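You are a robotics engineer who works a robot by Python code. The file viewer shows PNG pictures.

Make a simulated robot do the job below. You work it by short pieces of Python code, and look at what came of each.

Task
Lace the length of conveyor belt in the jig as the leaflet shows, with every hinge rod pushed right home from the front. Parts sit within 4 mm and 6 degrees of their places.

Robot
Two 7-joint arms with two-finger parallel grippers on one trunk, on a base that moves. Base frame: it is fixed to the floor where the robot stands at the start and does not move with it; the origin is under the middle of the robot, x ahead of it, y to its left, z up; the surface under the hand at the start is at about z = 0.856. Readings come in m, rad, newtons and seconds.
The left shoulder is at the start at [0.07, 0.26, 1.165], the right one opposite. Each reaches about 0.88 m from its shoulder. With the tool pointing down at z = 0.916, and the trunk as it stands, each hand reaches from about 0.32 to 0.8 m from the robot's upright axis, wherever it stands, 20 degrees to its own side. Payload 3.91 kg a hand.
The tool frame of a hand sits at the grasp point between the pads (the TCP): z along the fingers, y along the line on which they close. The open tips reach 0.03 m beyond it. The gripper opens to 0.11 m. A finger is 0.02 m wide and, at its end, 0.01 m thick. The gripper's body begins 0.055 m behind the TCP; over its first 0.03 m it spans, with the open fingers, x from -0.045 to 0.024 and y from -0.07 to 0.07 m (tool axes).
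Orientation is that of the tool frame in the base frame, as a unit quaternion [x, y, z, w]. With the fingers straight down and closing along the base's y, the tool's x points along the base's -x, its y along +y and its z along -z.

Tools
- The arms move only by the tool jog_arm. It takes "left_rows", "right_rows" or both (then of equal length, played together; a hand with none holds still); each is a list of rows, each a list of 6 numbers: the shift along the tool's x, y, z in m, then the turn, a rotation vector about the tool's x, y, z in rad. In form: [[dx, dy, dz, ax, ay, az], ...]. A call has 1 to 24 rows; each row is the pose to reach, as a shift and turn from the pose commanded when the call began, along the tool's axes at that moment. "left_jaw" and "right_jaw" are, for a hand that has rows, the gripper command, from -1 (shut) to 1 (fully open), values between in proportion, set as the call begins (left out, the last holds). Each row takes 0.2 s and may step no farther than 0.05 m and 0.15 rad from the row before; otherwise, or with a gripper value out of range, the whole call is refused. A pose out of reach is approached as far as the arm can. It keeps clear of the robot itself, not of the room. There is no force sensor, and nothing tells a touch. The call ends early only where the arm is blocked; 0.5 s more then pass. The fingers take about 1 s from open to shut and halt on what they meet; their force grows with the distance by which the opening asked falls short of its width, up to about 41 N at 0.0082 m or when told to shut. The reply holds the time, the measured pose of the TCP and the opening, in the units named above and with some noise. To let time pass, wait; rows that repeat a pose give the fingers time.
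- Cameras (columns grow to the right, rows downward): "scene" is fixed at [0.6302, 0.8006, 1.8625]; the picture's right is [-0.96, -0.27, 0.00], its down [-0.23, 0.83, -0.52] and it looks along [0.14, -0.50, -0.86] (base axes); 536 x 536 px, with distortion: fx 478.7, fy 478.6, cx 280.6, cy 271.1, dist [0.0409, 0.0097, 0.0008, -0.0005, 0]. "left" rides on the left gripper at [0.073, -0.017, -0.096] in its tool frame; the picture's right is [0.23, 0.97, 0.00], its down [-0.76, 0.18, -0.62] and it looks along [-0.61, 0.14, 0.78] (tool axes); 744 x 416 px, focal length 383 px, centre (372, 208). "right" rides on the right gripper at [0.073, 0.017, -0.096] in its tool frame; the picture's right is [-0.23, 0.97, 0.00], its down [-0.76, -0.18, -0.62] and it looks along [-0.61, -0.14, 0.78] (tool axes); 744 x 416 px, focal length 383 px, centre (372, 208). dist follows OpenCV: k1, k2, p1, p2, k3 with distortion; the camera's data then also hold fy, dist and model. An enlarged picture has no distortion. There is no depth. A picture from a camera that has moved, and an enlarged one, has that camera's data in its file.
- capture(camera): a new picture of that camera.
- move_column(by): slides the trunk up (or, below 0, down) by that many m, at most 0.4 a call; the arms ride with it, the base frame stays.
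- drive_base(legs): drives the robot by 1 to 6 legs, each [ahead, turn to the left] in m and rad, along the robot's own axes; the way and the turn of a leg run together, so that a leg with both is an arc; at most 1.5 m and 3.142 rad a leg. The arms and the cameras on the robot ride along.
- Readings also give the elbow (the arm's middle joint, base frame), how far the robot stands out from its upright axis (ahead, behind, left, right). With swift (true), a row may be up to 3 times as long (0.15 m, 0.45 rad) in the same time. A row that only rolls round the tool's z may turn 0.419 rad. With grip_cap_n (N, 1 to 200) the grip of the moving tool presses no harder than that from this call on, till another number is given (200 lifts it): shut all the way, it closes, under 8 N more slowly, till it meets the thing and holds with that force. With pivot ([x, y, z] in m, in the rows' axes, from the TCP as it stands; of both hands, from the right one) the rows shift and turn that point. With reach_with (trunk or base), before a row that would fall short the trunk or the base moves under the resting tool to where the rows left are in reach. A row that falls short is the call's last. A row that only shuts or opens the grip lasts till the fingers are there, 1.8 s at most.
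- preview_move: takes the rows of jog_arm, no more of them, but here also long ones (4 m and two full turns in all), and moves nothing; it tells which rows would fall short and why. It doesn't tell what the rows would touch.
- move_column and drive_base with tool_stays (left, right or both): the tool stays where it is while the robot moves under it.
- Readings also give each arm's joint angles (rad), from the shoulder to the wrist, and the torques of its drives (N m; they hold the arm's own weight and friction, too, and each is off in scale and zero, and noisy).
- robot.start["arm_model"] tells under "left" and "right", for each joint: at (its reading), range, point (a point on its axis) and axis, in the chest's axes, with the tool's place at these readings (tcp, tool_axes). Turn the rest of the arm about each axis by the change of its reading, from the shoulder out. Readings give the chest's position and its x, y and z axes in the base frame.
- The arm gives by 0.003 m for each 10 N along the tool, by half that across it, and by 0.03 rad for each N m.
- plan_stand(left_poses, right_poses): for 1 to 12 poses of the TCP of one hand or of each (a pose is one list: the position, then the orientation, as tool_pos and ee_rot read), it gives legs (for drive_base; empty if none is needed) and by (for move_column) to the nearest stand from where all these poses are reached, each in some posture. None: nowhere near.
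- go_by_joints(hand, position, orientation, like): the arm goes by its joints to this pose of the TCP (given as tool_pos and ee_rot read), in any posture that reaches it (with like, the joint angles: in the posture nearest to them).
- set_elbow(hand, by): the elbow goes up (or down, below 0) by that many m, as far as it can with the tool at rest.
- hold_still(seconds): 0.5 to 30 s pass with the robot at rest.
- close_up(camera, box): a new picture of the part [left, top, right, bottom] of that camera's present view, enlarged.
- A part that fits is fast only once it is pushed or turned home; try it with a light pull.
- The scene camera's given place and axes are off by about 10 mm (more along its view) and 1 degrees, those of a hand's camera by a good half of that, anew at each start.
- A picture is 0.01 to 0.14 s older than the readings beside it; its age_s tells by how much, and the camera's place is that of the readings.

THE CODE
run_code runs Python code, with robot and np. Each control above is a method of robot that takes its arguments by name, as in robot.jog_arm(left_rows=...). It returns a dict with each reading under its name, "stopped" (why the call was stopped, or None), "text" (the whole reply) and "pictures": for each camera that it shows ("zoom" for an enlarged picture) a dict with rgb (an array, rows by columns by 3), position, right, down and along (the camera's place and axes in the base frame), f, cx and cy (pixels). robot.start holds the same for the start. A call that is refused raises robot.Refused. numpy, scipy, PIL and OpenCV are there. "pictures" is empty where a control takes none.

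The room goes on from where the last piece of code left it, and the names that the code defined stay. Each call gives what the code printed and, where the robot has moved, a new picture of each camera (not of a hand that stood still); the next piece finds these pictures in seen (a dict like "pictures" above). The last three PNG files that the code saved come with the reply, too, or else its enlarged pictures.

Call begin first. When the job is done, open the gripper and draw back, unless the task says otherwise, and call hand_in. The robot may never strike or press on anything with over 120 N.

Request:
begin()

```text
The code runs in /workdir/runs/start0.
clock: 0.0
left_tool_pos: [0.5156, 0.2725, 1.1304]
left_ee_rot: [0.0, 1.0, 0.0, 0.0]
left_grip_width: 0.11
left_joint angles: [2.323, 0.541, -2.03, 1.71, -1.461, 0.618, 2.625]
left_joint torques: [24.37, -3.99, 4.26, -5.64, -0.18, 0.25, 0.12]
left_elbow: [0.3283, 0.4336, 1.3874]
right_tool_pos: [0.598, -0.1372, 1.189]
right_ee_rot: [0.0, 1.0, 0.0, 0.001]
right_grip_width: 0.1101
right_joint angles: [2.323, -0.031, -2.318, 0.995, -1.459, 1.019, 2.353]
right_joint torques: [20.99, 5.46, 1.92, -5.41, -0.16, 0.49, -0.14]
right_elbow: [0.3593, -0.223, 1.4075]
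trunk travel left (down, up): [-0.675, 0.265]
robot x, y, heading: [0.0029, 0.0009, 0.003]
stands out: [0.652, 0.284, 0.51, 0.327]
chest position: [-0.0009, 0.0007, 1.1653]
chest axes: [[1.0, 0.0, -0.0002], [0.0, 1.0, -0.0001], [0.0002, 0.0001, 1.0]]
at 0 s; pictures: scene, right, left
```

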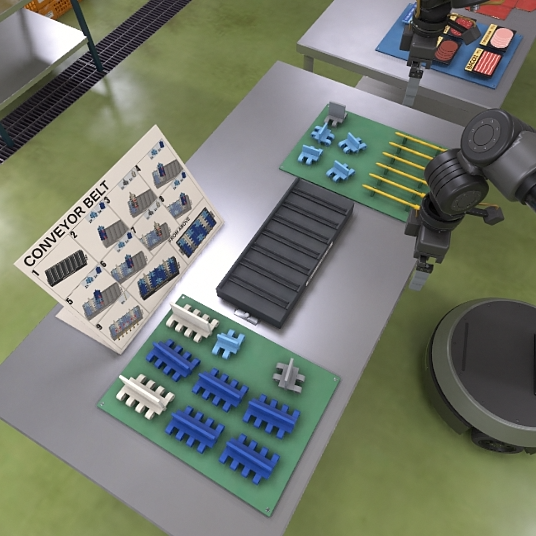

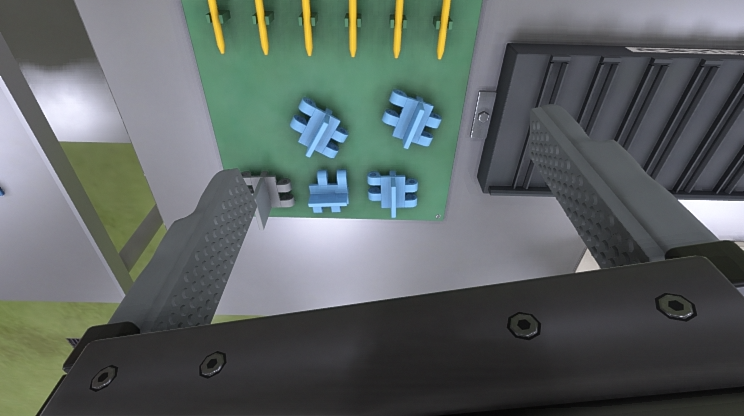

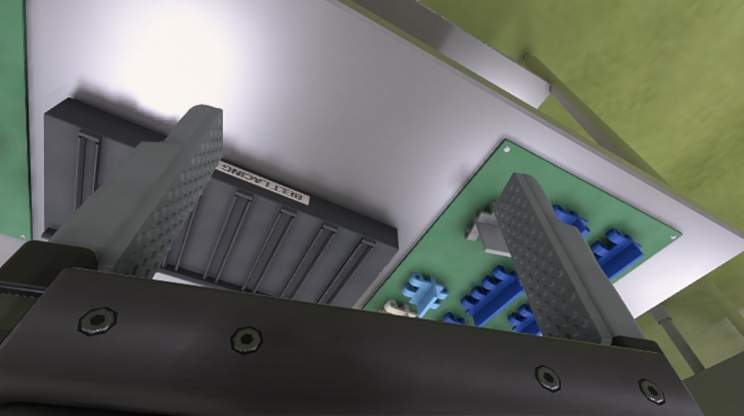

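```python
from PIL import Image
import json
print(robot.start.keys())
for k,v in robot.start['pictures'].items():
    print(k,{a:(b if a!='rgb' else b.shape) for a,b in v.items()})
print(robot.start['arm_model'])
r=robot.close_up(camera='scene',box=[5,115,235,360])
print(r['text'])
Image.fromarray(r['pictures']['zoom']['rgb']).save('a.png')
print({a:(b if a!='rgb' else b.shape) for a,b in r['pictures']['zoom'].items()})
```

```text
dict_keys(['stopped', 'text', 'clock', 'left_tool_pos', 'left_ee_rot', 'left_grip_width', 'left_joint angles', 'left_joint torques', 'left_elbow', 'right_tool_pos', 'right_ee_rot', 'right_grip_width', 'right_joint angles', 'right_joint torques', 'right_elbow', 'trunk travel left (down, up)', 'robot x, y, heading', 'stands out', 'chest position', 'chest axes', 'pictures', 'arm_model'])
scene {'position': array([0.6302, 0.8006, 1.8625]), 'right': array([-0.9641, -0.2657,  0.    ]), 'down': array([-0.2276,  0.8258, -0.516 ]), 'along': array([ 0.1371, -0.4974, -0.8566]), 'f': 478.7, 'cx': 280.6, 'cy': 271.1, 'fy': 478.6, 'dist': array([ 0.0409,  0.0097,  0.0008, -0.0005,  0.    ]), 'model': 'radial', 'age_s': 0.09, 'rgb': (536, 536, 3)}
right {'position': array([ 0.5259, -0.1193,  1.2853]), 'right': array([ 0.2266,  0.974 , -0.0011]), 'down': array([ 0.7615, -0.1765,  0.6237]), 'along': array([ 0.6073, -0.1421, -0.7817]), 'f': 382.7, 'cx': 372.0, 'cy': 208.0, 'age_s': 0.104, 'rgb': (416, 744, 3)}
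left {'position': array([0.44  , 0.255 , 1.2261]), 'right': array([-2.263e-01,  9.740e-01, -2.000e-04]), 'down': array([0.7625, 0.1773, 0.6223]), 'along': array([ 0.6061,  0.1408, -0.7828]), 'f': 382.7, 'cx': 372.0, 'cy': 208.0, 'age_s': 0.081, 'rgb': (416, 744, 3)}
{'left': {'at': [2.32356, 0.54035, -2.03052, 1.71042, -1.45997, 0.61802, 2.62532], 'range': [[-1.15192, 2.96706], [-0.40143, 2.56563], [-2.56563, 2.56563], [0.03491, 2.51327], [-1.46608, 1.46608], [-2.00713, 2.00713], [-3.00197, 3.00197]], 'point': [[0.0698, 0.1877, 0.0001], [0.0698, 0.26, 0.0001], [0.1408, 0.3184, 0.0667], [0.3264, 0.4308, 0.2218], [0.4752, 0.2501, 0.2188], [0.5143, 0.2722, 0.1556], [0.5143, 0.2722, 0.1006]], 'axis': [[0.0, -1.0, -0.0001], [-0.6838, -0.0001, 0.7297], [-0.6257, -0.5143, -0.5864], [0.4463, 0.3805, -0.8099], [-0.7087, -0.4023, -0.5795], [-0.4937, 0.8696, 0.0], [-0.0001, 0.0, 1.0]], 'slides': [False, False, False, False, False, False, False], 'tcp': [0.5143, 0.2722, -0.0344], 'tool_axes': [[-1.0, -0.0001, -0.0001], [-0.0001, 1.0, 0.0], [0.0001, 0.0, -1.0]]}, 'right': {'at': [2.32251, -0.03194, -2.31745, 0.99536, -1.45997, 1.01857, 2.35183], 'range': [[-1.15192, 2.96706], [-0.40143, 2.56563], [-2.56563, 2.56563], [0.03491, 2.51327], [-1.46608, 1.46608], [-2.00713, 2.00713], [-3.00197, 3.00197]], 'point': [[0.0698, -0.1879, 0.0001], [0.0698, -0.2603, 0.0001], [0.1527, -0.2567, 0.0776], [0.3599, -0.2255, 0.2425], [0.5505, -0.0901, 0.2554], [0.597, -0.137, 0.2147], [0.597, -0.137, 0.1597]], 'axis': [[0.0, -1.0, -0.0001], [0.683, 0.0001, -0.7304], [0.7301, 0.0319, 0.6826], [-0.5171, 0.6788, 0.5214], [0.3694, -0.3725, 0.8513], [0.7101, 0.7041, -0.0001], [0.0, -0.0001, -1.0]], 'slides': [False, False, False, False, False, False, False], 'tcp': [0.597, -0.137, 0.0247], 'tool_axes': [[-1.0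, 0.0, 0.0], [0.0, 1.0, -0.0001], [0.0, -0.0001, -1.0]]}}
2.19 times; it has an f, cx and cy of its own
{'position': array([0.6302, 0.8006, 1.8625]), 'right': array([-0.9641, -0.2657,  0.    ]), 'down': array([-0.2276,  0.8258, -0.516 ]), 'along': array([ 0.1371, -0.4974, -0.8566]), 'f': 1050.7, 'cx': 606.9, 'cy': 341.1, 'age_s': 0.09, 'rgb': (536, 536, 3)}
at 0 s; pictures: a.png
```

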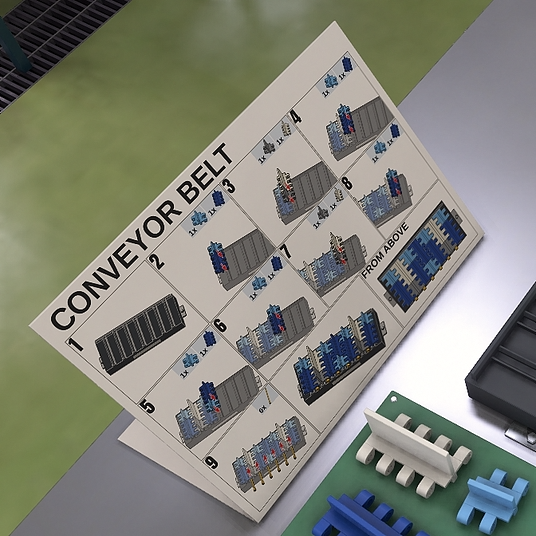

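```python
import cv2
def zoom(cam,box):
    r=robot.close_up(camera=cam,box=[int(b) for b in box]); return r['pictures']['zoom']
def ray(p,u,v):
    if 'dist' in p and p.get('dist') is not None:
        K=np.array([[p['f'],0,p['cx']],[0,p.get('fy',p['f']),p['cy']],[0,0,1.]])
        x,y=cv2.undistortPoints(np.array([[[u,v]]],float),K,np.array(p['dist']))[0,0]
    else:
        x,y=(u-p['cx'])/p['f'],(v-p['cy'])/p['f']
    d=np.array(p['right'])*x+np.array(p['down'])*y+np.array(p['along'])
    return d/np.linalg.norm(d)
def onz(p,u,v,z):
    d=ray(p,u,v); o=np.array(p['position']); return o+d*(z-o[2])/d[2]
def proj(p,P):
    P=np.array(P,float); q=P-np.array(p['position'])
    x=q@np.array(p['right']);y=q@np.array(p['down']);z=q@np.array(p['along'])
    x=x/z;y=y/z
    if 'dist' in p and p.get('dist') is not None:
        k1,k2,p1,p2,k3=p['dist']; r2=x*x+y*y; s=1+k1*r2+k2*r2*r2
        x,y=x*s+2*p1*x*y+p2*(r2+2*x*x), y*s+p1*(r2+2*y*y)+2*p2*x*y
    return np.stack([p['cx']+p['f']*x,p['cy']+p.get('fy',p['f'])*y],-1)
z0=r['pictures']['zoom']
# corners of the leaflet in z0
cs=np.array([[29,324],[335,21],[487,233],[260,522]],float)
dirs=np.array([ray(z0,*c) for c in cs])
W,H=1800,1260
acc=np.zeros((H,W,3));wt=np.zeros((H,W))
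tiles=[]
for x0 in (10,80,145):
    for y0 in (118,185,255,275):
        if (x0,y0) in [(145,275),(10,118),(80,255)]: continue
        z=zoom('scene',[x0,y0,x0+90,y0+90]);tiles.append(z)
        px=proj(z,z['position']+dirs)
        Hm=cv2.getPerspectiveTransform(px.astype(np.float32),np.float32([[0,0],[W,0],[W,H],[0,H]]))
        im=cv2.warpPerspective(z['rgb'].astype(np.float32),Hm,(W,H),flags=cv2.INTER_CUBIC)
        m=np.zeros(z['rgb'].shape[:2],np.float32);m[3:-3,3:-3]=1
        m=cv2.warpPerspective(m,Hm,(W,H))
        acc+=im*m[...,None];wt+=m
out=np.clip(acc/np.maximum(wt,1e-6)[...,None],0,255).astype(np.uint8)
Image.fromarray(out).save('leaf.png')
```

```text
at 0 s; pictures: leaf.png
```

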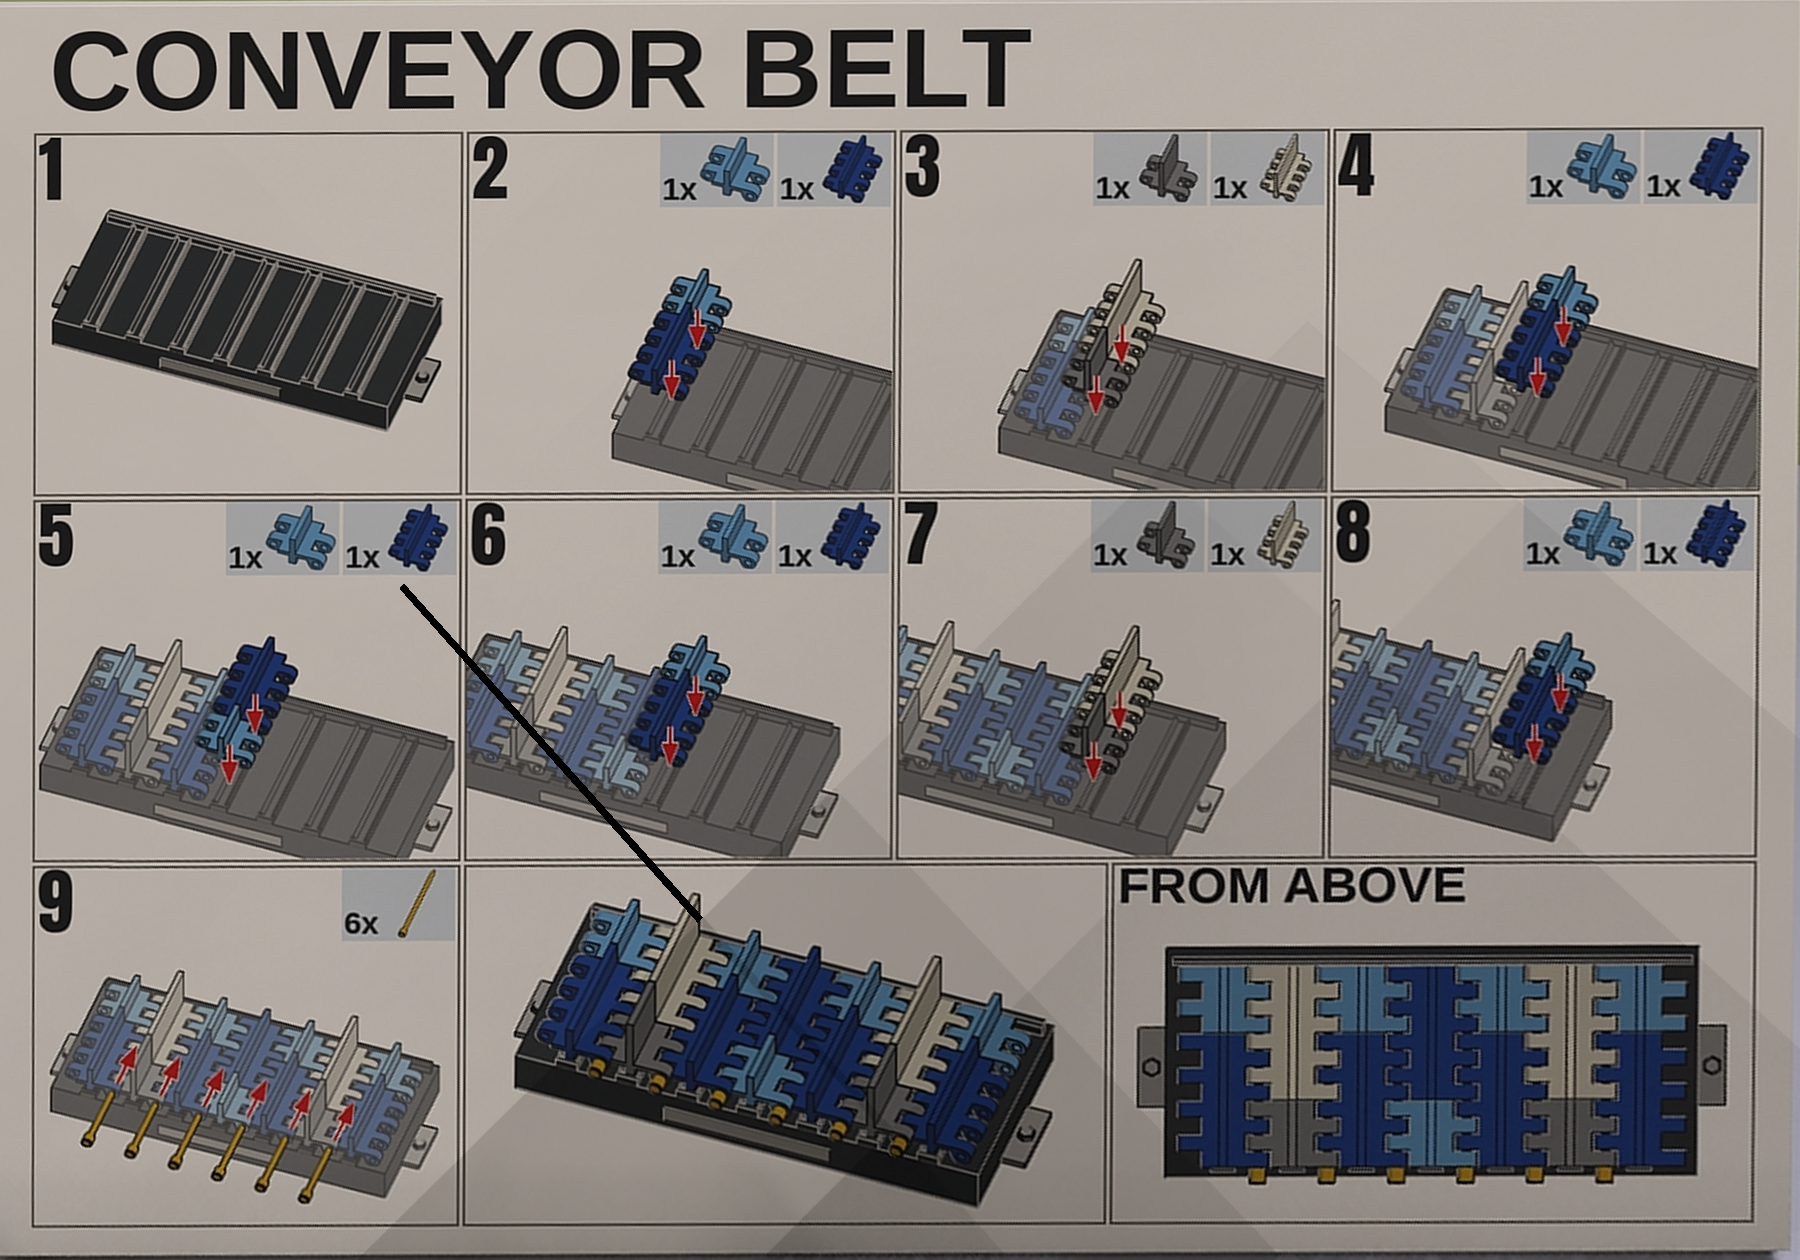

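```python
Image.fromarray(out[860:1230,1100:1770]).resize((1675,925),Image.BICUBIC).save('a.png')
def tile(zs,cols):
    ims=[z['rgb'] if isinstance(z,dict) else z for z in zs]
    while len(ims)%cols: ims.append(np.zeros_like(ims[0]))
    return np.vstack([np.hstack(ims[i:i+cols]) for i in range(0,len(ims),cols)])
def save(a,n='a.png'): Image.fromarray(a['rgb'] if isinstance(a,dict) else a).save(n)
zs=[zoom('scene',b) for b in ([205,165,370,330],[210,245,300,335],[275,85,455,265],[355,120,455,220])]
save(tile(zs,2),'b.png')
zs2=[zoom('scene',b) for b in ([100,290,340,530],[160,290,250,380],[235,345,325,435],[290,95,380,185])]
save(tile(zs2,2),'c.png')
```

```text
at 0 s; pictures: a.png, b.png, c.png
```

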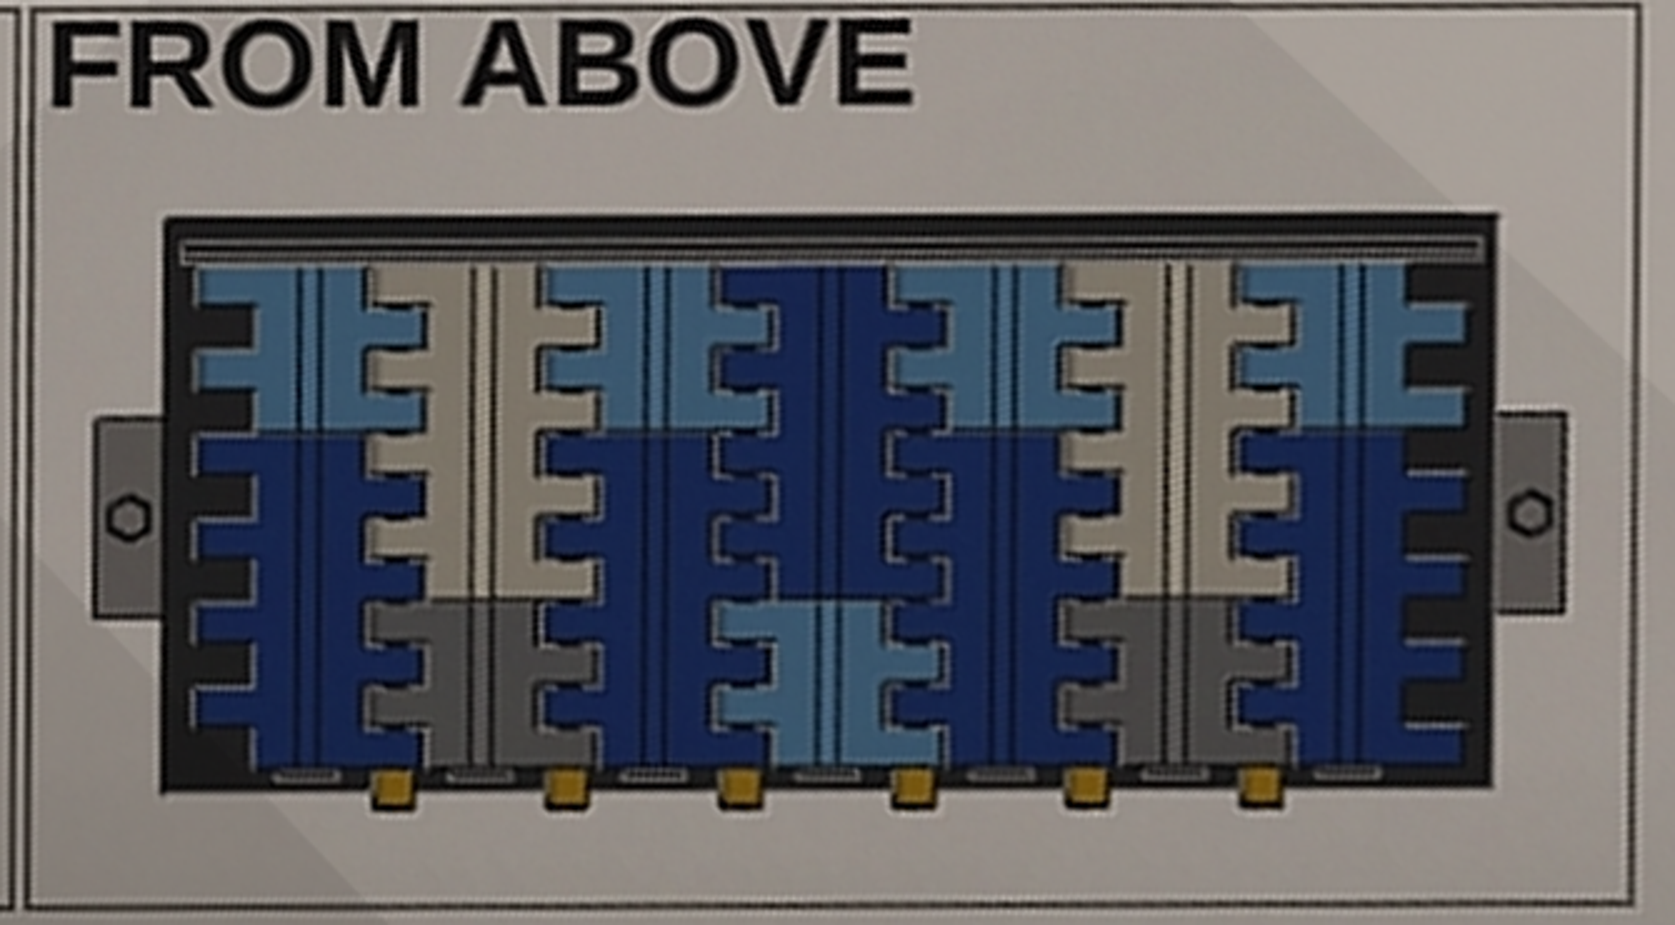

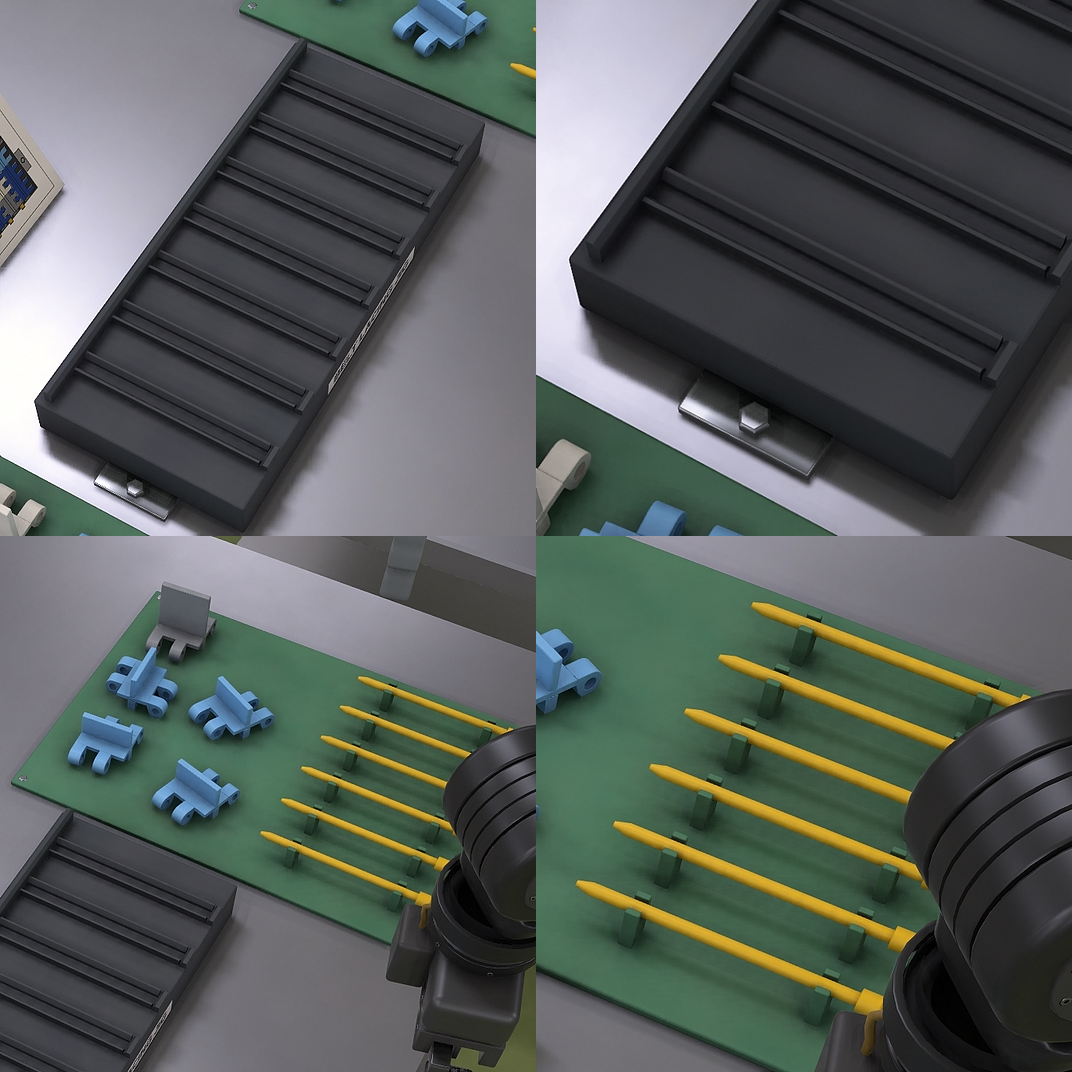

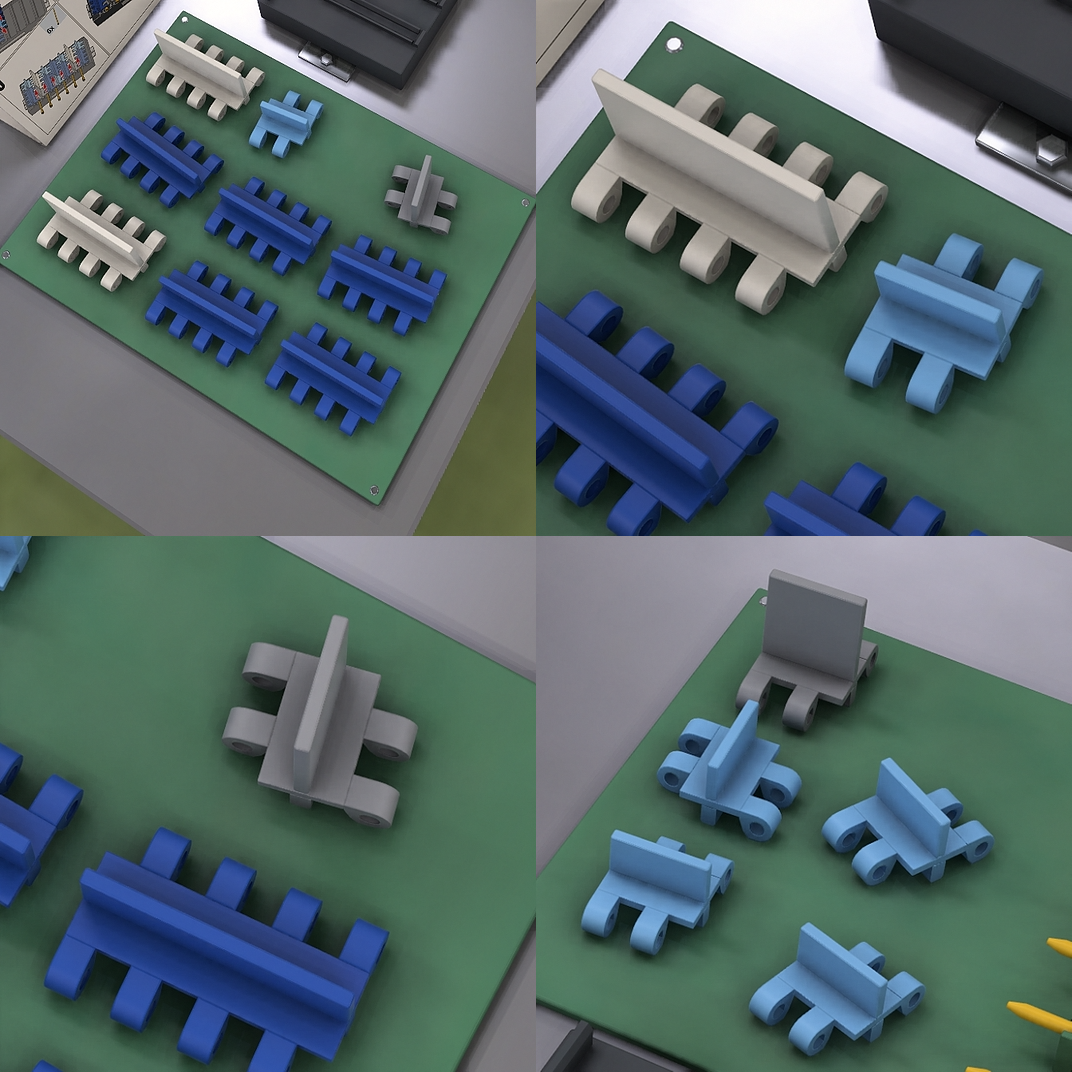

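```python
def ortho(p,z,xr,yr,s=2000,grid=0.05,rgb=None):
    # picture up = +x, picture left = +y
    xs=np.arange(xr[1],xr[0],-1/s); ys=np.arange(yr[1],yr[0],-1/s)
    X,Y=np.meshgrid(xs,ys,indexing='ij')
    uv=proj(p,np.stack([X,Y,np.full_like(X,z)],-1)).astype(np.float32)
    im=cv2.remap(p['rgb'] if rgb is None else rgb,uv[...,0],uv[...,1],cv2.INTER_CUBIC)
    im=np.ascontiguousarray(im)
    if grid:
        ov=im.copy()
        for x in np.arange(np.ceil(xr[0]/grid)*grid,xr[1],grid):
            r_=int(round((xr[1]-x)*s)); cv2.line(ov,(0,r_),(im.shape[1],r_),(255,60,60),1); cv2.putText(im,'%.3f'%x,(2,r_-2),0,0.4,(255,255,0),1); cv2.putText(ov,'%.3f'%x,(2,r_-2),0,0.4,(255,255,0),1)
        for y in np.arange(np.ceil(yr[0]/grid)*grid,yr[1],grid):
            c_=int(round((yr[1]-y)*s)); cv2.line(ov,(c_,0),(c_,im.shape[0]),(255,60,60),1); cv2.putText(im,'%.3f'%y,(c_+2,12),0,0.4,(255,255,0),1); cv2.putText(ov,'%.3f'%y,(c_+2,12),0,0.4,(255,255,0),1)
        im=cv2.addWeighted(im,0.6,ov,0.4,0)
    return im
sc=robot.start['pictures']['scene']
save(ortho(sc,0.866,(0.35,1.1),(-0.45,0.85),s=1200),'a.png')
save(ortho(robot.start['pictures']['right'],0.866,(0.45,0.95),(-0.45,0.25),s=1500),'b.png')
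```

```text
at 0 s; pictures: a.png, b.png
```

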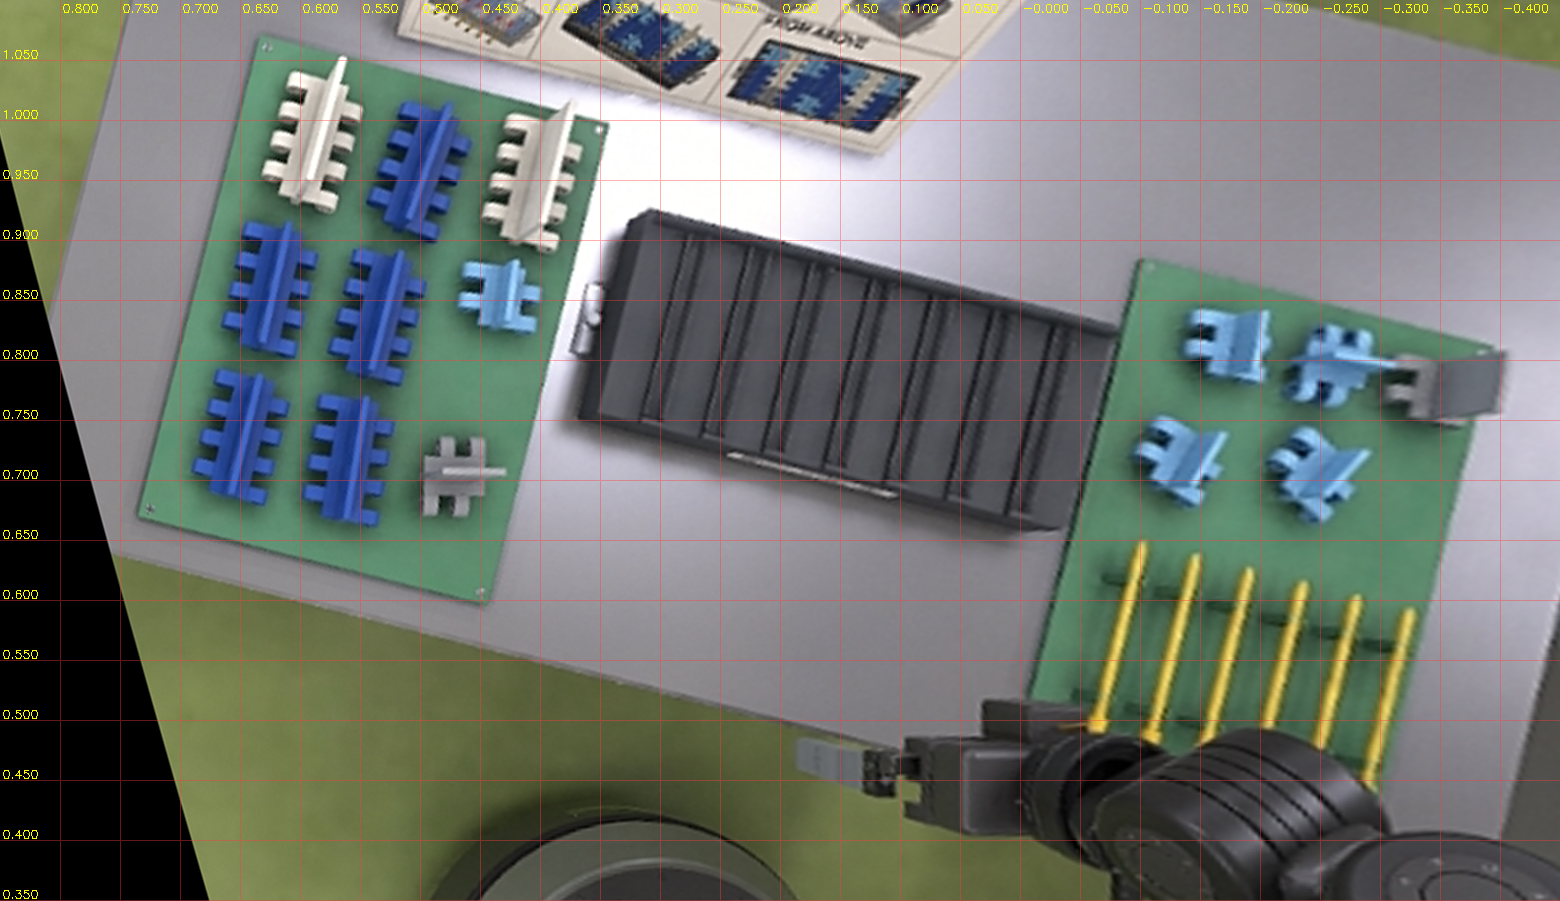

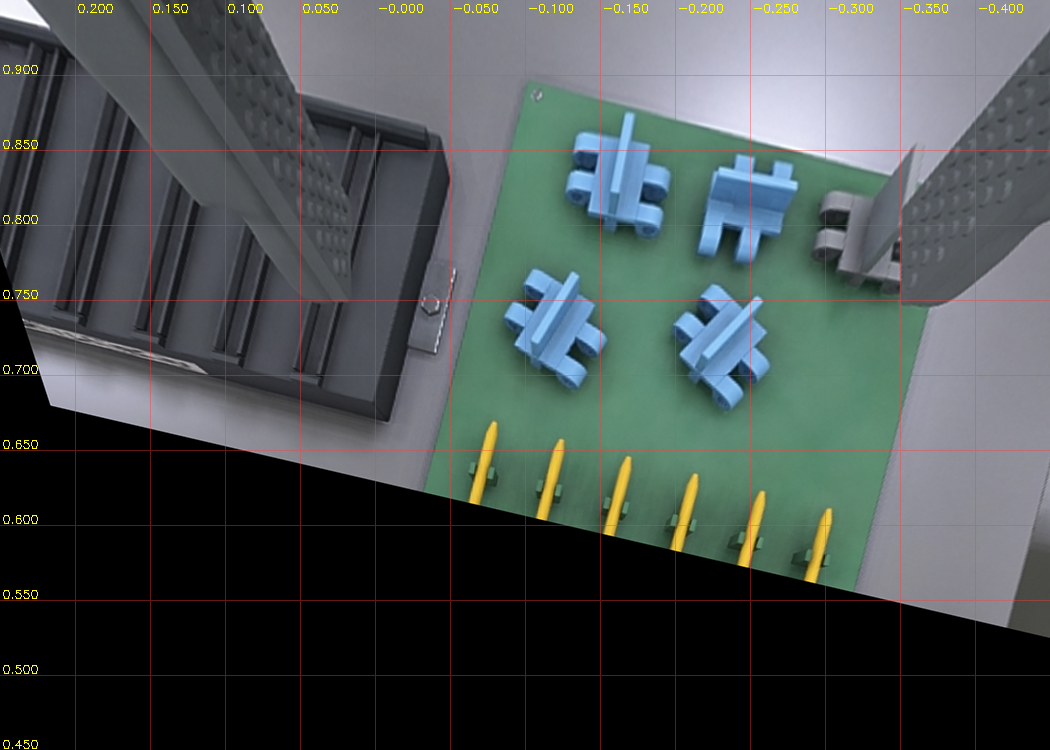

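```python
from scipy.spatial.transform import Rotation as Rot
R0=np.diag([-1.,1,-1])
def Rz(a): return Rot.from_rotvec([0,0,a]).as_matrix()
def Rdown(psi): return Rz(psi)@R0
def quat(R): return Rot.from_matrix(R).as_quat().tolist()
th=-0.225
def W(u,v,z): return np.array([u*np.cos(th)-v*np.sin(th),u*np.sin(th)+v*np.cos(th),z])
def P(u,v,z,dpsi=0): return W(u,v,z).tolist()+quat(Rdown(th+dpsi))
L=[P(0.824,0.794,0.92),P(0.56,0.79,0.91),P(0.76,0.48,0.95),P(0.76,0.23,0.95),P(0.71,0.18,0.95),P(0.71,0.18,1.03),P(0.58,0.62,0.92,-1.35)]
Rr=[P(0.844,-0.146,0.92),P(0.78,0.48,0.95),P(0.78,0.48,1.03),P(0.5,-0.17,0.91),P(0.5,0.46,0.93),P(0.5,0.2,0.93),P(0.83,-0.06,0.92,1.7)]
r=robot.plan_stand(left_poses=L,right_poses=Rr); print(r['text'])
save(zoom('left',[380,0,744,204]),'a.png')
```

```text
legs: None
by: None
at 0 s; pictures: scene, a.png
```

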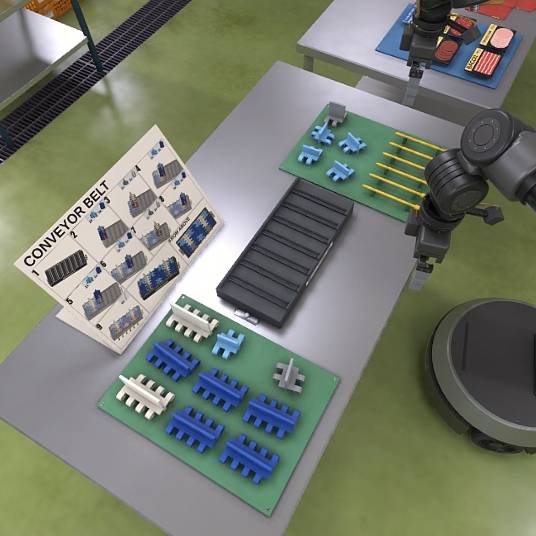

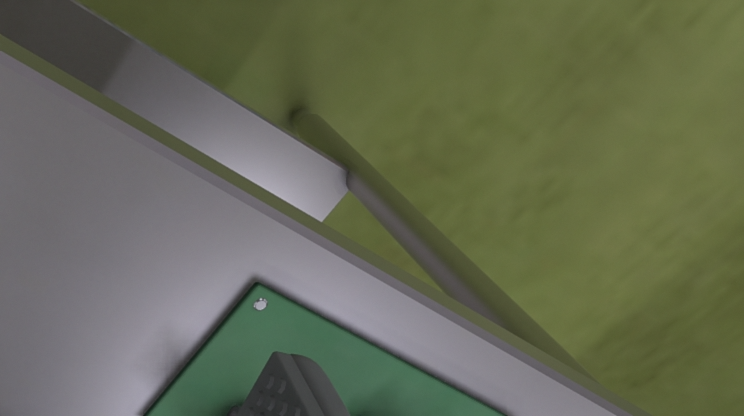

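```python
from scipy.optimize import least_squares
AM=robot.start['arm_model']
def fk(h,q,full=False):
    m=AM[h]; R=np.eye(3); t=np.zeros(3); pts=[]
    for i in range(7):
        a=np.array(m['axis'][i]);p=np.array(m['point'][i])
        pts.append(R@p+t)
        Ri=Rot.from_rotvec(a/np.linalg.norm(a)*(q[i]-m['at'][i])).as_matrix()
        t=R@(p-Ri@p)+t; R=R@Ri
    out=(R@np.array(m['tcp'])+t, R@np.array(m['tool_axes']).T)
    return out+(np.array(pts),) if full else out
def ik(h,p,R,q0=None,n=1):
    m=AM[h]; rg=np.array(m['range']); best=None
    for k in range(n):
        q=np.array(m['at'] if q0 is None else q0) if k==0 else rg[:,0]+np.random.rand(7)*(rg[:,1]-rg[:,0])
        q=np.clip(q,rg[:,0]+0.021,rg[:,1]-0.021)
        def f(x):
            pp,RR=fk(h,x); return np.r_[pp-p,0.3*Rot.from_matrix(RR@R.T).as_rotvec(),0.001*(x-q)]
        s=least_squares(f,q,bounds=(rg[:,0]+0.02,rg[:,1]-0.02),max_nfev=40)
        e=np.linalg.norm(s.fun[:6])
        if best is None or e<best[0]: best=(e,s.x)
        if e<5e-4: break
    return best
Lp=[(0.824,0.794,0.92,0),(0.56,0.79,0.91,0),(0.76,0.48,0.95,0),(0.76,0.23,0.95,0),(0.71,0.18,0.95,0),(0.71,0.18,1.03,0),(0.58,0.62,0.92,-1.35),(0.58,0.62,0.92,1.8)]
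Rp=[(0.844,-0.146,0.92,0),(0.78,0.48,0.95,0),(0.78,0.48,1.03,0),(0.5,-0.17,0.91,0),(0.5,0.46,0.93,0),(0.5,0.2,0.93,0),(0.83,-0.06,0.92,1.7),(0.83,-0.06,0.92,-1.45)]
import time
t0=time.time()
for (u0,v0,zc) in [(0.15,0.33,1.165),(0.15,0.33,1.25)]:
    print(u0,v0,zc)
    for h,PP in (('left',Lp),('right',Rp)):
        for (u,v,z,d) in PP:
            e,q=ik(h,np.array([u-u0,v-v0,z-zc]),Rdown(d))
            print(' ',h,(u,v,z,d),round(e,4),q.round(2))
print(time.time()-t0)
```

```text
0.15 0.33 1.165
  left (0.824, 0.794, 0.92, 0) 0.0001 [ 1.74  0.37 -2.55  0.54 -1.15  0.85  1.85]
  left (0.56, 0.79, 0.91, 0) 0.0 [ 2.11  1.16 -2.28  2.06 -1.3   0.09  2.41]
  left (0.76, 0.48, 0.95, 0) 0.0 [ 1.9   0.19 -2.1   1.32 -1.2   0.43  2.7 ]
  left (0.76, 0.23, 0.95, 0) 0.0264 [ 1.89 -0.38 -2.23  0.86 -1.05  0.7   2.93]
  left (0.71, 0.18, 0.95, 0) 0.0356 [ 1.8  -0.38 -1.87  0.91 -1.31  0.39  2.89]
  left (0.71, 0.18, 1.03, 0) 0.0385 [ 2.02 -0.38 -1.98  0.97 -1.22  0.65  2.98]
  left (0.58, 0.62, 0.92, -1.35) 0.0 [ 2.    0.73 -2.13  2.21 -1.18  0.1   1.63]
  left (0.58, 0.62, 0.92, 1.8) 0.2678 [ 1.56  0.31 -2.55  0.41 -1.45  1.21  2.98]
  right (0.844, -0.146, 0.92, 0) 0.016 [ 1.7   0.35 -2.55  0.43 -1.16  0.87  1.8 ]
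  right (0.78, 0.48, 0.95, 0) 0.0651 [ 1.86 -0.38 -2.17  0.85 -1.02  0.63  2.95]
  right (0.78, 0.48, 1.03, 0) 0.0675 [ 2.02 -0.38 -2.2   0.86 -1.    0.79  2.98]
  right (0.5, -0.17, 0.91, 0) 0.0 [ 2.42  1.34 -2.55  2.17 -1.36  0.06  2.31]
  right (0.5, 0.46, 0.93, 0) 0.1024 [ 1.7  -0.38 -1.69  1.22 -1.45  0.32  2.98]
  right (0.5, 0.2, 0.93, 0) 0.1074 [ 1.63  0.51 -1.6   2.11 -1.45  0.18  2.98]
  right (0.83, -0.06, 0.92, 1.7) 0.0 [ 1.84  0.33 -2.55  0.83 -1.    0.76  0.47]
  right (0.83, -0.06, 0.92, -1.45) 0.0153 [ 1.56  0.13 -2.55  0.05 -1.45  0.99  2.98]
0.15 0.33 1.25
  left (0.824, 0.794, 0.92, 0) 0.0001 [ 1.58  0.36 -2.55  0.5  -0.98  0.82  1.96]
  left (0.56, 0.79, 0.91, 0) 0.0 [ 1.89  1.12 -2.34  1.98 -1.08 -0.05  2.36]
  left (0.76, 0.48, 0.95, 0) 0.0 [ 1.75  0.18 -2.13  1.28 -1.11  0.32  2.7 ]
  left (0.76, 0.23, 0.95, 0) 0.0287 [ 1.68 -0.38 -2.17  0.77 -1.1   0.51  2.83]
  left (0.71, 0.18, 0.95, 0) 0.0372 [ 1.58 -0.38 -1.78  0.81 -1.34  0.14  2.79]
  left (0.71, 0.18, 1.03, 0) 0.0356 [ 1.79 -0.38 -1.86  0.9  -1.32  0.38  2.89]
  left (0.58, 0.62, 0.92, -1.35) 0.0 [ 1.81  0.7  -2.22  2.12 -1.06 -0.09  1.57]
  left (0.58, 0.62, 0.92, 1.8) 0.2033 [ 1.17  0.21  0.26  0.05 -1.45 -1.78  2.98]
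  right (0.844, -0.146, 0.92, 0) 0.0158 [ 1.54  0.34 -2.55  0.36 -0.99  0.86  1.91]
  right (0.78, 0.48, 0.95, 0) 0.0676 [ 1.66 -0.38 -2.08  0.76 -1.08  0.42  2.83]
  right (0.78, 0.48, 1.03, 0) 0.0651 [ 1.85 -0.38 -2.16  0.84 -1.02  0.61  2.94]
  right (0.5, -0.17, 0.91, 0) 0.0 [ 2.09  1.31 -2.55  2.08 -1.1  -0.1   2.25]
  right (0.5, 0.46, 0.93, 0) 0.0852 [ 1.42 -0.38 -1.67  1.18 -1.45  0.01  2.98]
  right (0.5, 0.2, 0.93, 0) 0.088 [ 1.35  0.51 -1.58  2.09 -1.45 -0.13  2.98]
  right (0.83, -0.06, 0.92, 1.7) 0.0 [ 1.67  0.32 -2.55  0.76 -0.88  0.71  0.53]
  right (0.83, -0.06, 0.92, -1.45) 0.0077 [ 1.48  0.21 -1.93  0.12 -1.41  0.36  2.98]
3.1139838695526123
at 0 s; pictures: none, as the robot has not moved
```

```python
def jac(h,q):
    m=AM[h]; R=np.eye(3); t=np.zeros(3); A=[];Pn=[]
    for i in range(7):
        a=np.array(m['axis'][i]);a=a/np.linalg.norm(a);p=np.array(m['point'][i])
        Pn.append(R@p+t);A.append(R@a)
        Ri=cv2.Rodrigues(a*(q[i]-m['at'][i]))[0]
        t=R@(p-Ri@p)+t; R=R@Ri
    pp=R@np.array(m['tcp'])+t; RR=R@np.array(m['tool_axes']).T
    A=np.array(A);Pn=np.array(Pn)
    return pp,RR,np.vstack([np.cross(A,pp-Pn).T,0.3*A.T])
def ik(h,p,R,q0=None,n=1,mg=0.05):
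    m=AM[h]; rg=np.array(m['range']); best=None
    for k in range(n):
        q=np.array(m['at'] if q0 is None else q0,float)
        if k>0: q=q+np.random.randn(7)*0.5
        q=np.clip(q,rg[:,0]+mg+.001,rg[:,1]-mg-.001)
        def f(x):
            pp,RR,J=jac(h,x); return np.r_[pp-p,0.3*cv2.Rodrigues(RR@R.T)[0].ravel(),0.001*(x-q)]
        def g(x): return np.vstack([jac(h,x)[2],0.001*np.eye(7)])
        s=least_squares(f,q,jac=g,bounds=(rg[:,0]+mg,rg[:,1]-mg),max_nfev=40)
        e=np.linalg.norm(s.fun[:6])
        if best is None or e<best[0]: best=(e,s.x)
        if e<5e-4: break
    return best
def reach(h,u0,v0,dl,u,v,z,d,zc=1.2):
    p=Rz(-dl)@np.array([u-u0,v-v0,z-zc]); q0=np.array(AM[h]['at'])
    s=1 if h=='left' else -1
    q0[6]=2.5+s*(d-dl)*1.0 if abs(d)<3 else -0.6
    return ik(h,p,Rdown(d-dl),q0=q0,n=3)
Lp=[(0.824,0.794,0.92,0),(0.56,0.79,0.91,0),(0.71,0.48,0.95,0),(0.76,0.33,0.95,0),(0.76,0.23,0.95,0),(0.71,0.18,0.95,0),(0.71,0.18,1.03,0)]
Rp=[(0.844,-0.146,0.92,0),(0.78,0.38,0.95,0),(0.68,0.33,0.95,0),(0.78,0.18,0.95,0),(0.5,-0.17,0.91,0),(0.5,0.06,0.91,0),(0.5,0.46,0.93,0),(0.66,0.46,0.93,0),(0.5,0.2,0.93,0)]
for v0 in (0.33,):
  for dl in (-0.6,-0.3,0,0.3,0.6):
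    print(v0,dl)
    for h,PP in (('left',Lp),('right',Rp)):
        print('  ',h,[int(1000*reach(h,0.15,v0,dl,*a)[0]) for a in PP],'flip',[int(1000*reach(h,0.15,v0,dl,*a[:3],np.pi)[0]) for a in PP])
```

```text
0.33 -0.6
   left [0, 0, 28, 38, 42, 71, 72] flip [0, 0, 0, 0, 0, 0, 0]
   right [131, 204, 124, 111, 0, 0, 165, 202, 5] flip [131, 204, 124, 111, 0, 0, 164, 202, 0]
0.33 -0.3
   left [0, 0, 11, 0, 0, 16, 19] flip [0, 0, 0, 0, 0, 0, 0]
   right [70, 106, 28, 16, 0, 9, 106, 107, 59] flip [70, 106, 28, 16, 0, 0, 86, 107, 0]
0.33 0
   left [0, 0, 0, 0, 31, 40, 41] flip [0, 0, 0, 0, 31, 40, 41]
   right [16, 12, 4, 0, 0, 40, 106, 11, 106] flip [15, 12, 0, 0, 0, 0, 4, 11, 0]
0.33 0.3
   left [53, 0, 0, 68, 125, 136, 135] flip [53, 0, 0, 68, 125, 136, 135]
   right [0, 0, 56, 0, 0, 61, 158, 53, 125] flip [0, 0, 0, 0, 0, 57, 0, 0, 47]
0.33 0.6
   left [113, 0, 64, 165, 223, 234, 231] flip [113, 0, 64, 165, 223, 234, 231]
   right [1, 29, 92, 0, 0, 81, 209, 105, 139] flip [1, 0, 0, 0, 0, 81, 0, 0, 109]
at 0 s; pictures: none, as the robot has not moved
```

```python
def UV(p): 
    p=np.asarray(p); return np.stack([p[...,0]*np.cos(th)+p[...,1]*np.sin(th),-p[...,0]*np.sin(th)+p[...,1]*np.cos(th),p[...,2]],-1)
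lp=robot.start['pictures']['left']
print('leg foot',UV(onz(lp,526.8,57.9,0)))
print('edge',UV(onz(lp,380,24,0.856)),UV(onz(lp,620,160,0.856)),UV(onz(lp,740,236,0.856)))
for z in (0.1,0.15,0.2,0.25): print('shelf',z,UV(onz(lp,550,87,z)),UV(onz(lp,415,1,z)))
r=robot.drive_base(legs=[[0,0.95],[0.33,0],[0,-0.225-0.95]])
print(r['text'])
```

```text
leg foot [0.49889597 0.94559754 0.        ]
edge [0.44450096 0.38996753 0.856     ] [0.45256112 0.69578954 0.856     ] [0.46727748 0.92989514 0.856     ]
shelf 0.1 [0.52516974 1.01593447 0.1       ] [0.5023576  0.53584428 0.1       ]
shelf 0.15 [0.51836962 0.98622151 0.15      ] [0.49657036 0.52744782 0.15      ]
shelf 0.2 [0.51156949 0.95650856 0.2       ] [0.49078311 0.51905137 0.2       ]
shelf 0.25 [0.50476936 0.9267956  0.25      ] [0.48499587 0.51065491 0.25      ]
clock: 7.6
left_tool_pos: [0.7585, 0.4042, 1.1303]
left_ee_rot: [0.119, 0.993, 0.001, 0.0]
left_grip_width: 0.11
left_joint angles: [2.323, 0.541, -2.028, 1.709, -1.464, 0.618, 2.623]
left_joint torques: [25.01, -3.65, 3.92, -5.37, 0.02, 0.27, 0.12]
left_elbow: [0.6127, 0.604, 1.3883]
right_tool_pos: [0.7418, -0.014, 1.1899]
right_ee_rot: [0.118, 0.993, 0.0, 0.0]
right_grip_width: 0.1101
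right_joint angles: [2.321, -0.033, -2.32, 0.991, -1.463, 1.021, 2.346]
right_joint torques: [21.5, 4.76, 2.81, -6.21, -0.09, 0.47, -0.28]
right_elbow: [0.4874, -0.0446, 1.407]
trunk travel left (down, up): [-0.675, 0.265]
robot x, y, heading: [0.1936, 0.2615, -0.238]
stands out: [0.652, 0.284, 0.511, 0.326]
chest position: [0.1938, 0.2608, 1.1658]
chest axes: [[0.9715, -0.2371, -0.0001], [0.2371, 0.9715, -0.0007], [0.0002, 0.0006, 1.0]]
at 8 s; pictures: scene, right, left
```

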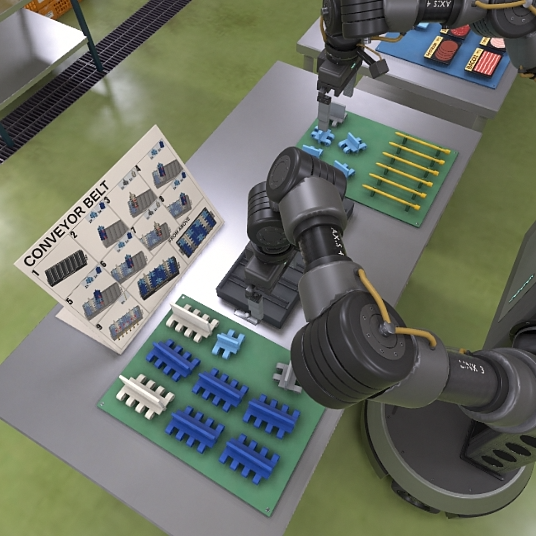

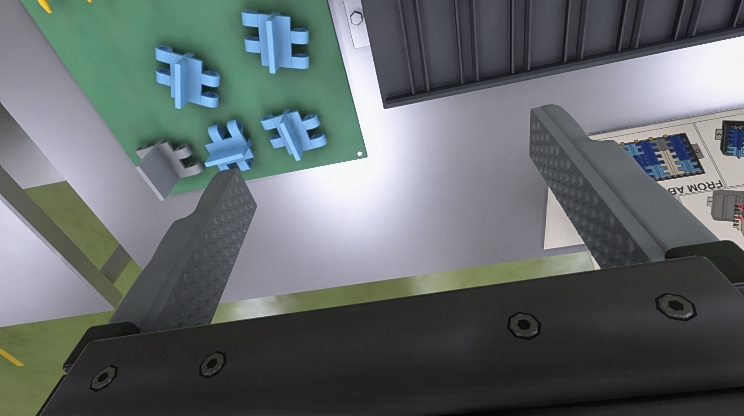

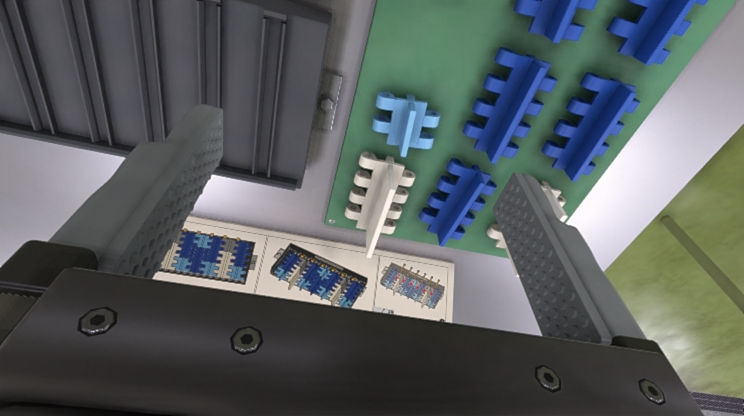

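```python
r=robot.drive_base(legs=[[0.04,0]]); print(r['stopped'],r['robot x, y, heading'])
A=[]
for i in range(8):
    r=robot.hold_still(seconds=0.5); A.append(np.r_[r['left_tool_pos'],r['left_ee_rot'],r['right_tool_pos'],r['robot x, y, heading'],r['left_grip_width']])
np.set_printoptions(precision=4,suppress=True,linewidth=160)
print(np.array(A))
r=robot.capture(camera='left'); print(r.keys()); print(r['text']); print({a:b for a,b in r['pictures']['left'].items() if a!='rgb'})
r=robot.close_up(camera='left',box=[200,0,572,208]); print(r.keys()); print({a:b for a,b in r['pictures']['zoom'].items() if a!='rgb'})
```

```text
None [0.2305, 0.251, -0.238]
[[ 0.7955  0.3944  1.1311  0.119   0.993   0.001   0.      0.7803 -0.0231  1.1905  0.2305  0.251  -0.238   0.11  ]
 [ 0.796   0.3943  1.1308  0.119   0.993   0.001   0.      0.7808 -0.0232  1.1903  0.2304  0.2511 -0.238   0.11  ]
 [ 0.7967  0.3943  1.1313  0.119   0.993   0.001   0.      0.78   -0.0244  1.1903  0.2304  0.2511 -0.238   0.11  ]
 [ 0.7967  0.3943  1.1313  0.119   0.993   0.001   0.      0.78   -0.0244  1.1903  0.2304  0.2511 -0.238   0.11  ]
 [ 0.7966  0.3943  1.1313  0.119   0.993   0.001   0.      0.78   -0.0244  1.1903  0.2304  0.2511 -0.238   0.11  ]
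 [ 0.7966  0.3943  1.1313  0.119   0.993   0.001   0.      0.78   -0.0244  1.1903  0.2304  0.2511 -0.238   0.11  ]
 [ 0.7966  0.3943  1.1313  0.119   0.993   0.001   0.      0.78   -0.0244  1.1903  0.2304  0.2511 -0.238   0.11  ]
 [ 0.7966  0.3943  1.1313  0.119   0.993   0.001   0.      0.78   -0.0244  1.1903  0.2304  0.2511 -0.238   0.11  ]]
dict_keys(['stopped', 'text', 'taken', 'pictures'])
taken
{'position': array([0.7204, 0.3943, 1.2254]), 'right': array([ 0.01  ,  1.    , -0.0009]), 'down': array([ 0.7819, -0.0072,  0.6234]), 'along': array([ 0.6233, -0.007 , -0.7819]), 'f': 382.7, 'cx': 372.0, 'cy': 208.0, 'age_s': 0.091}
dict_keys(['stopped', 'text', '2.00 times; it has an f, cx and cy of its own', 'pictures'])
{'position': array([0.7204, 0.3943, 1.2254]), 'right': array([ 0.01  ,  1.    , -0.0009]), 'down': array([ 0.7819, -0.0072,  0.6234]), 'along': array([ 0.6233, -0.007 , -0.7819]), 'f': 765.5, 'cx': 344.0, 'cy': 416.0, 'age_s': 0.091}
at 13 s; pictures: scene, right, left, 035_zoom.png
```

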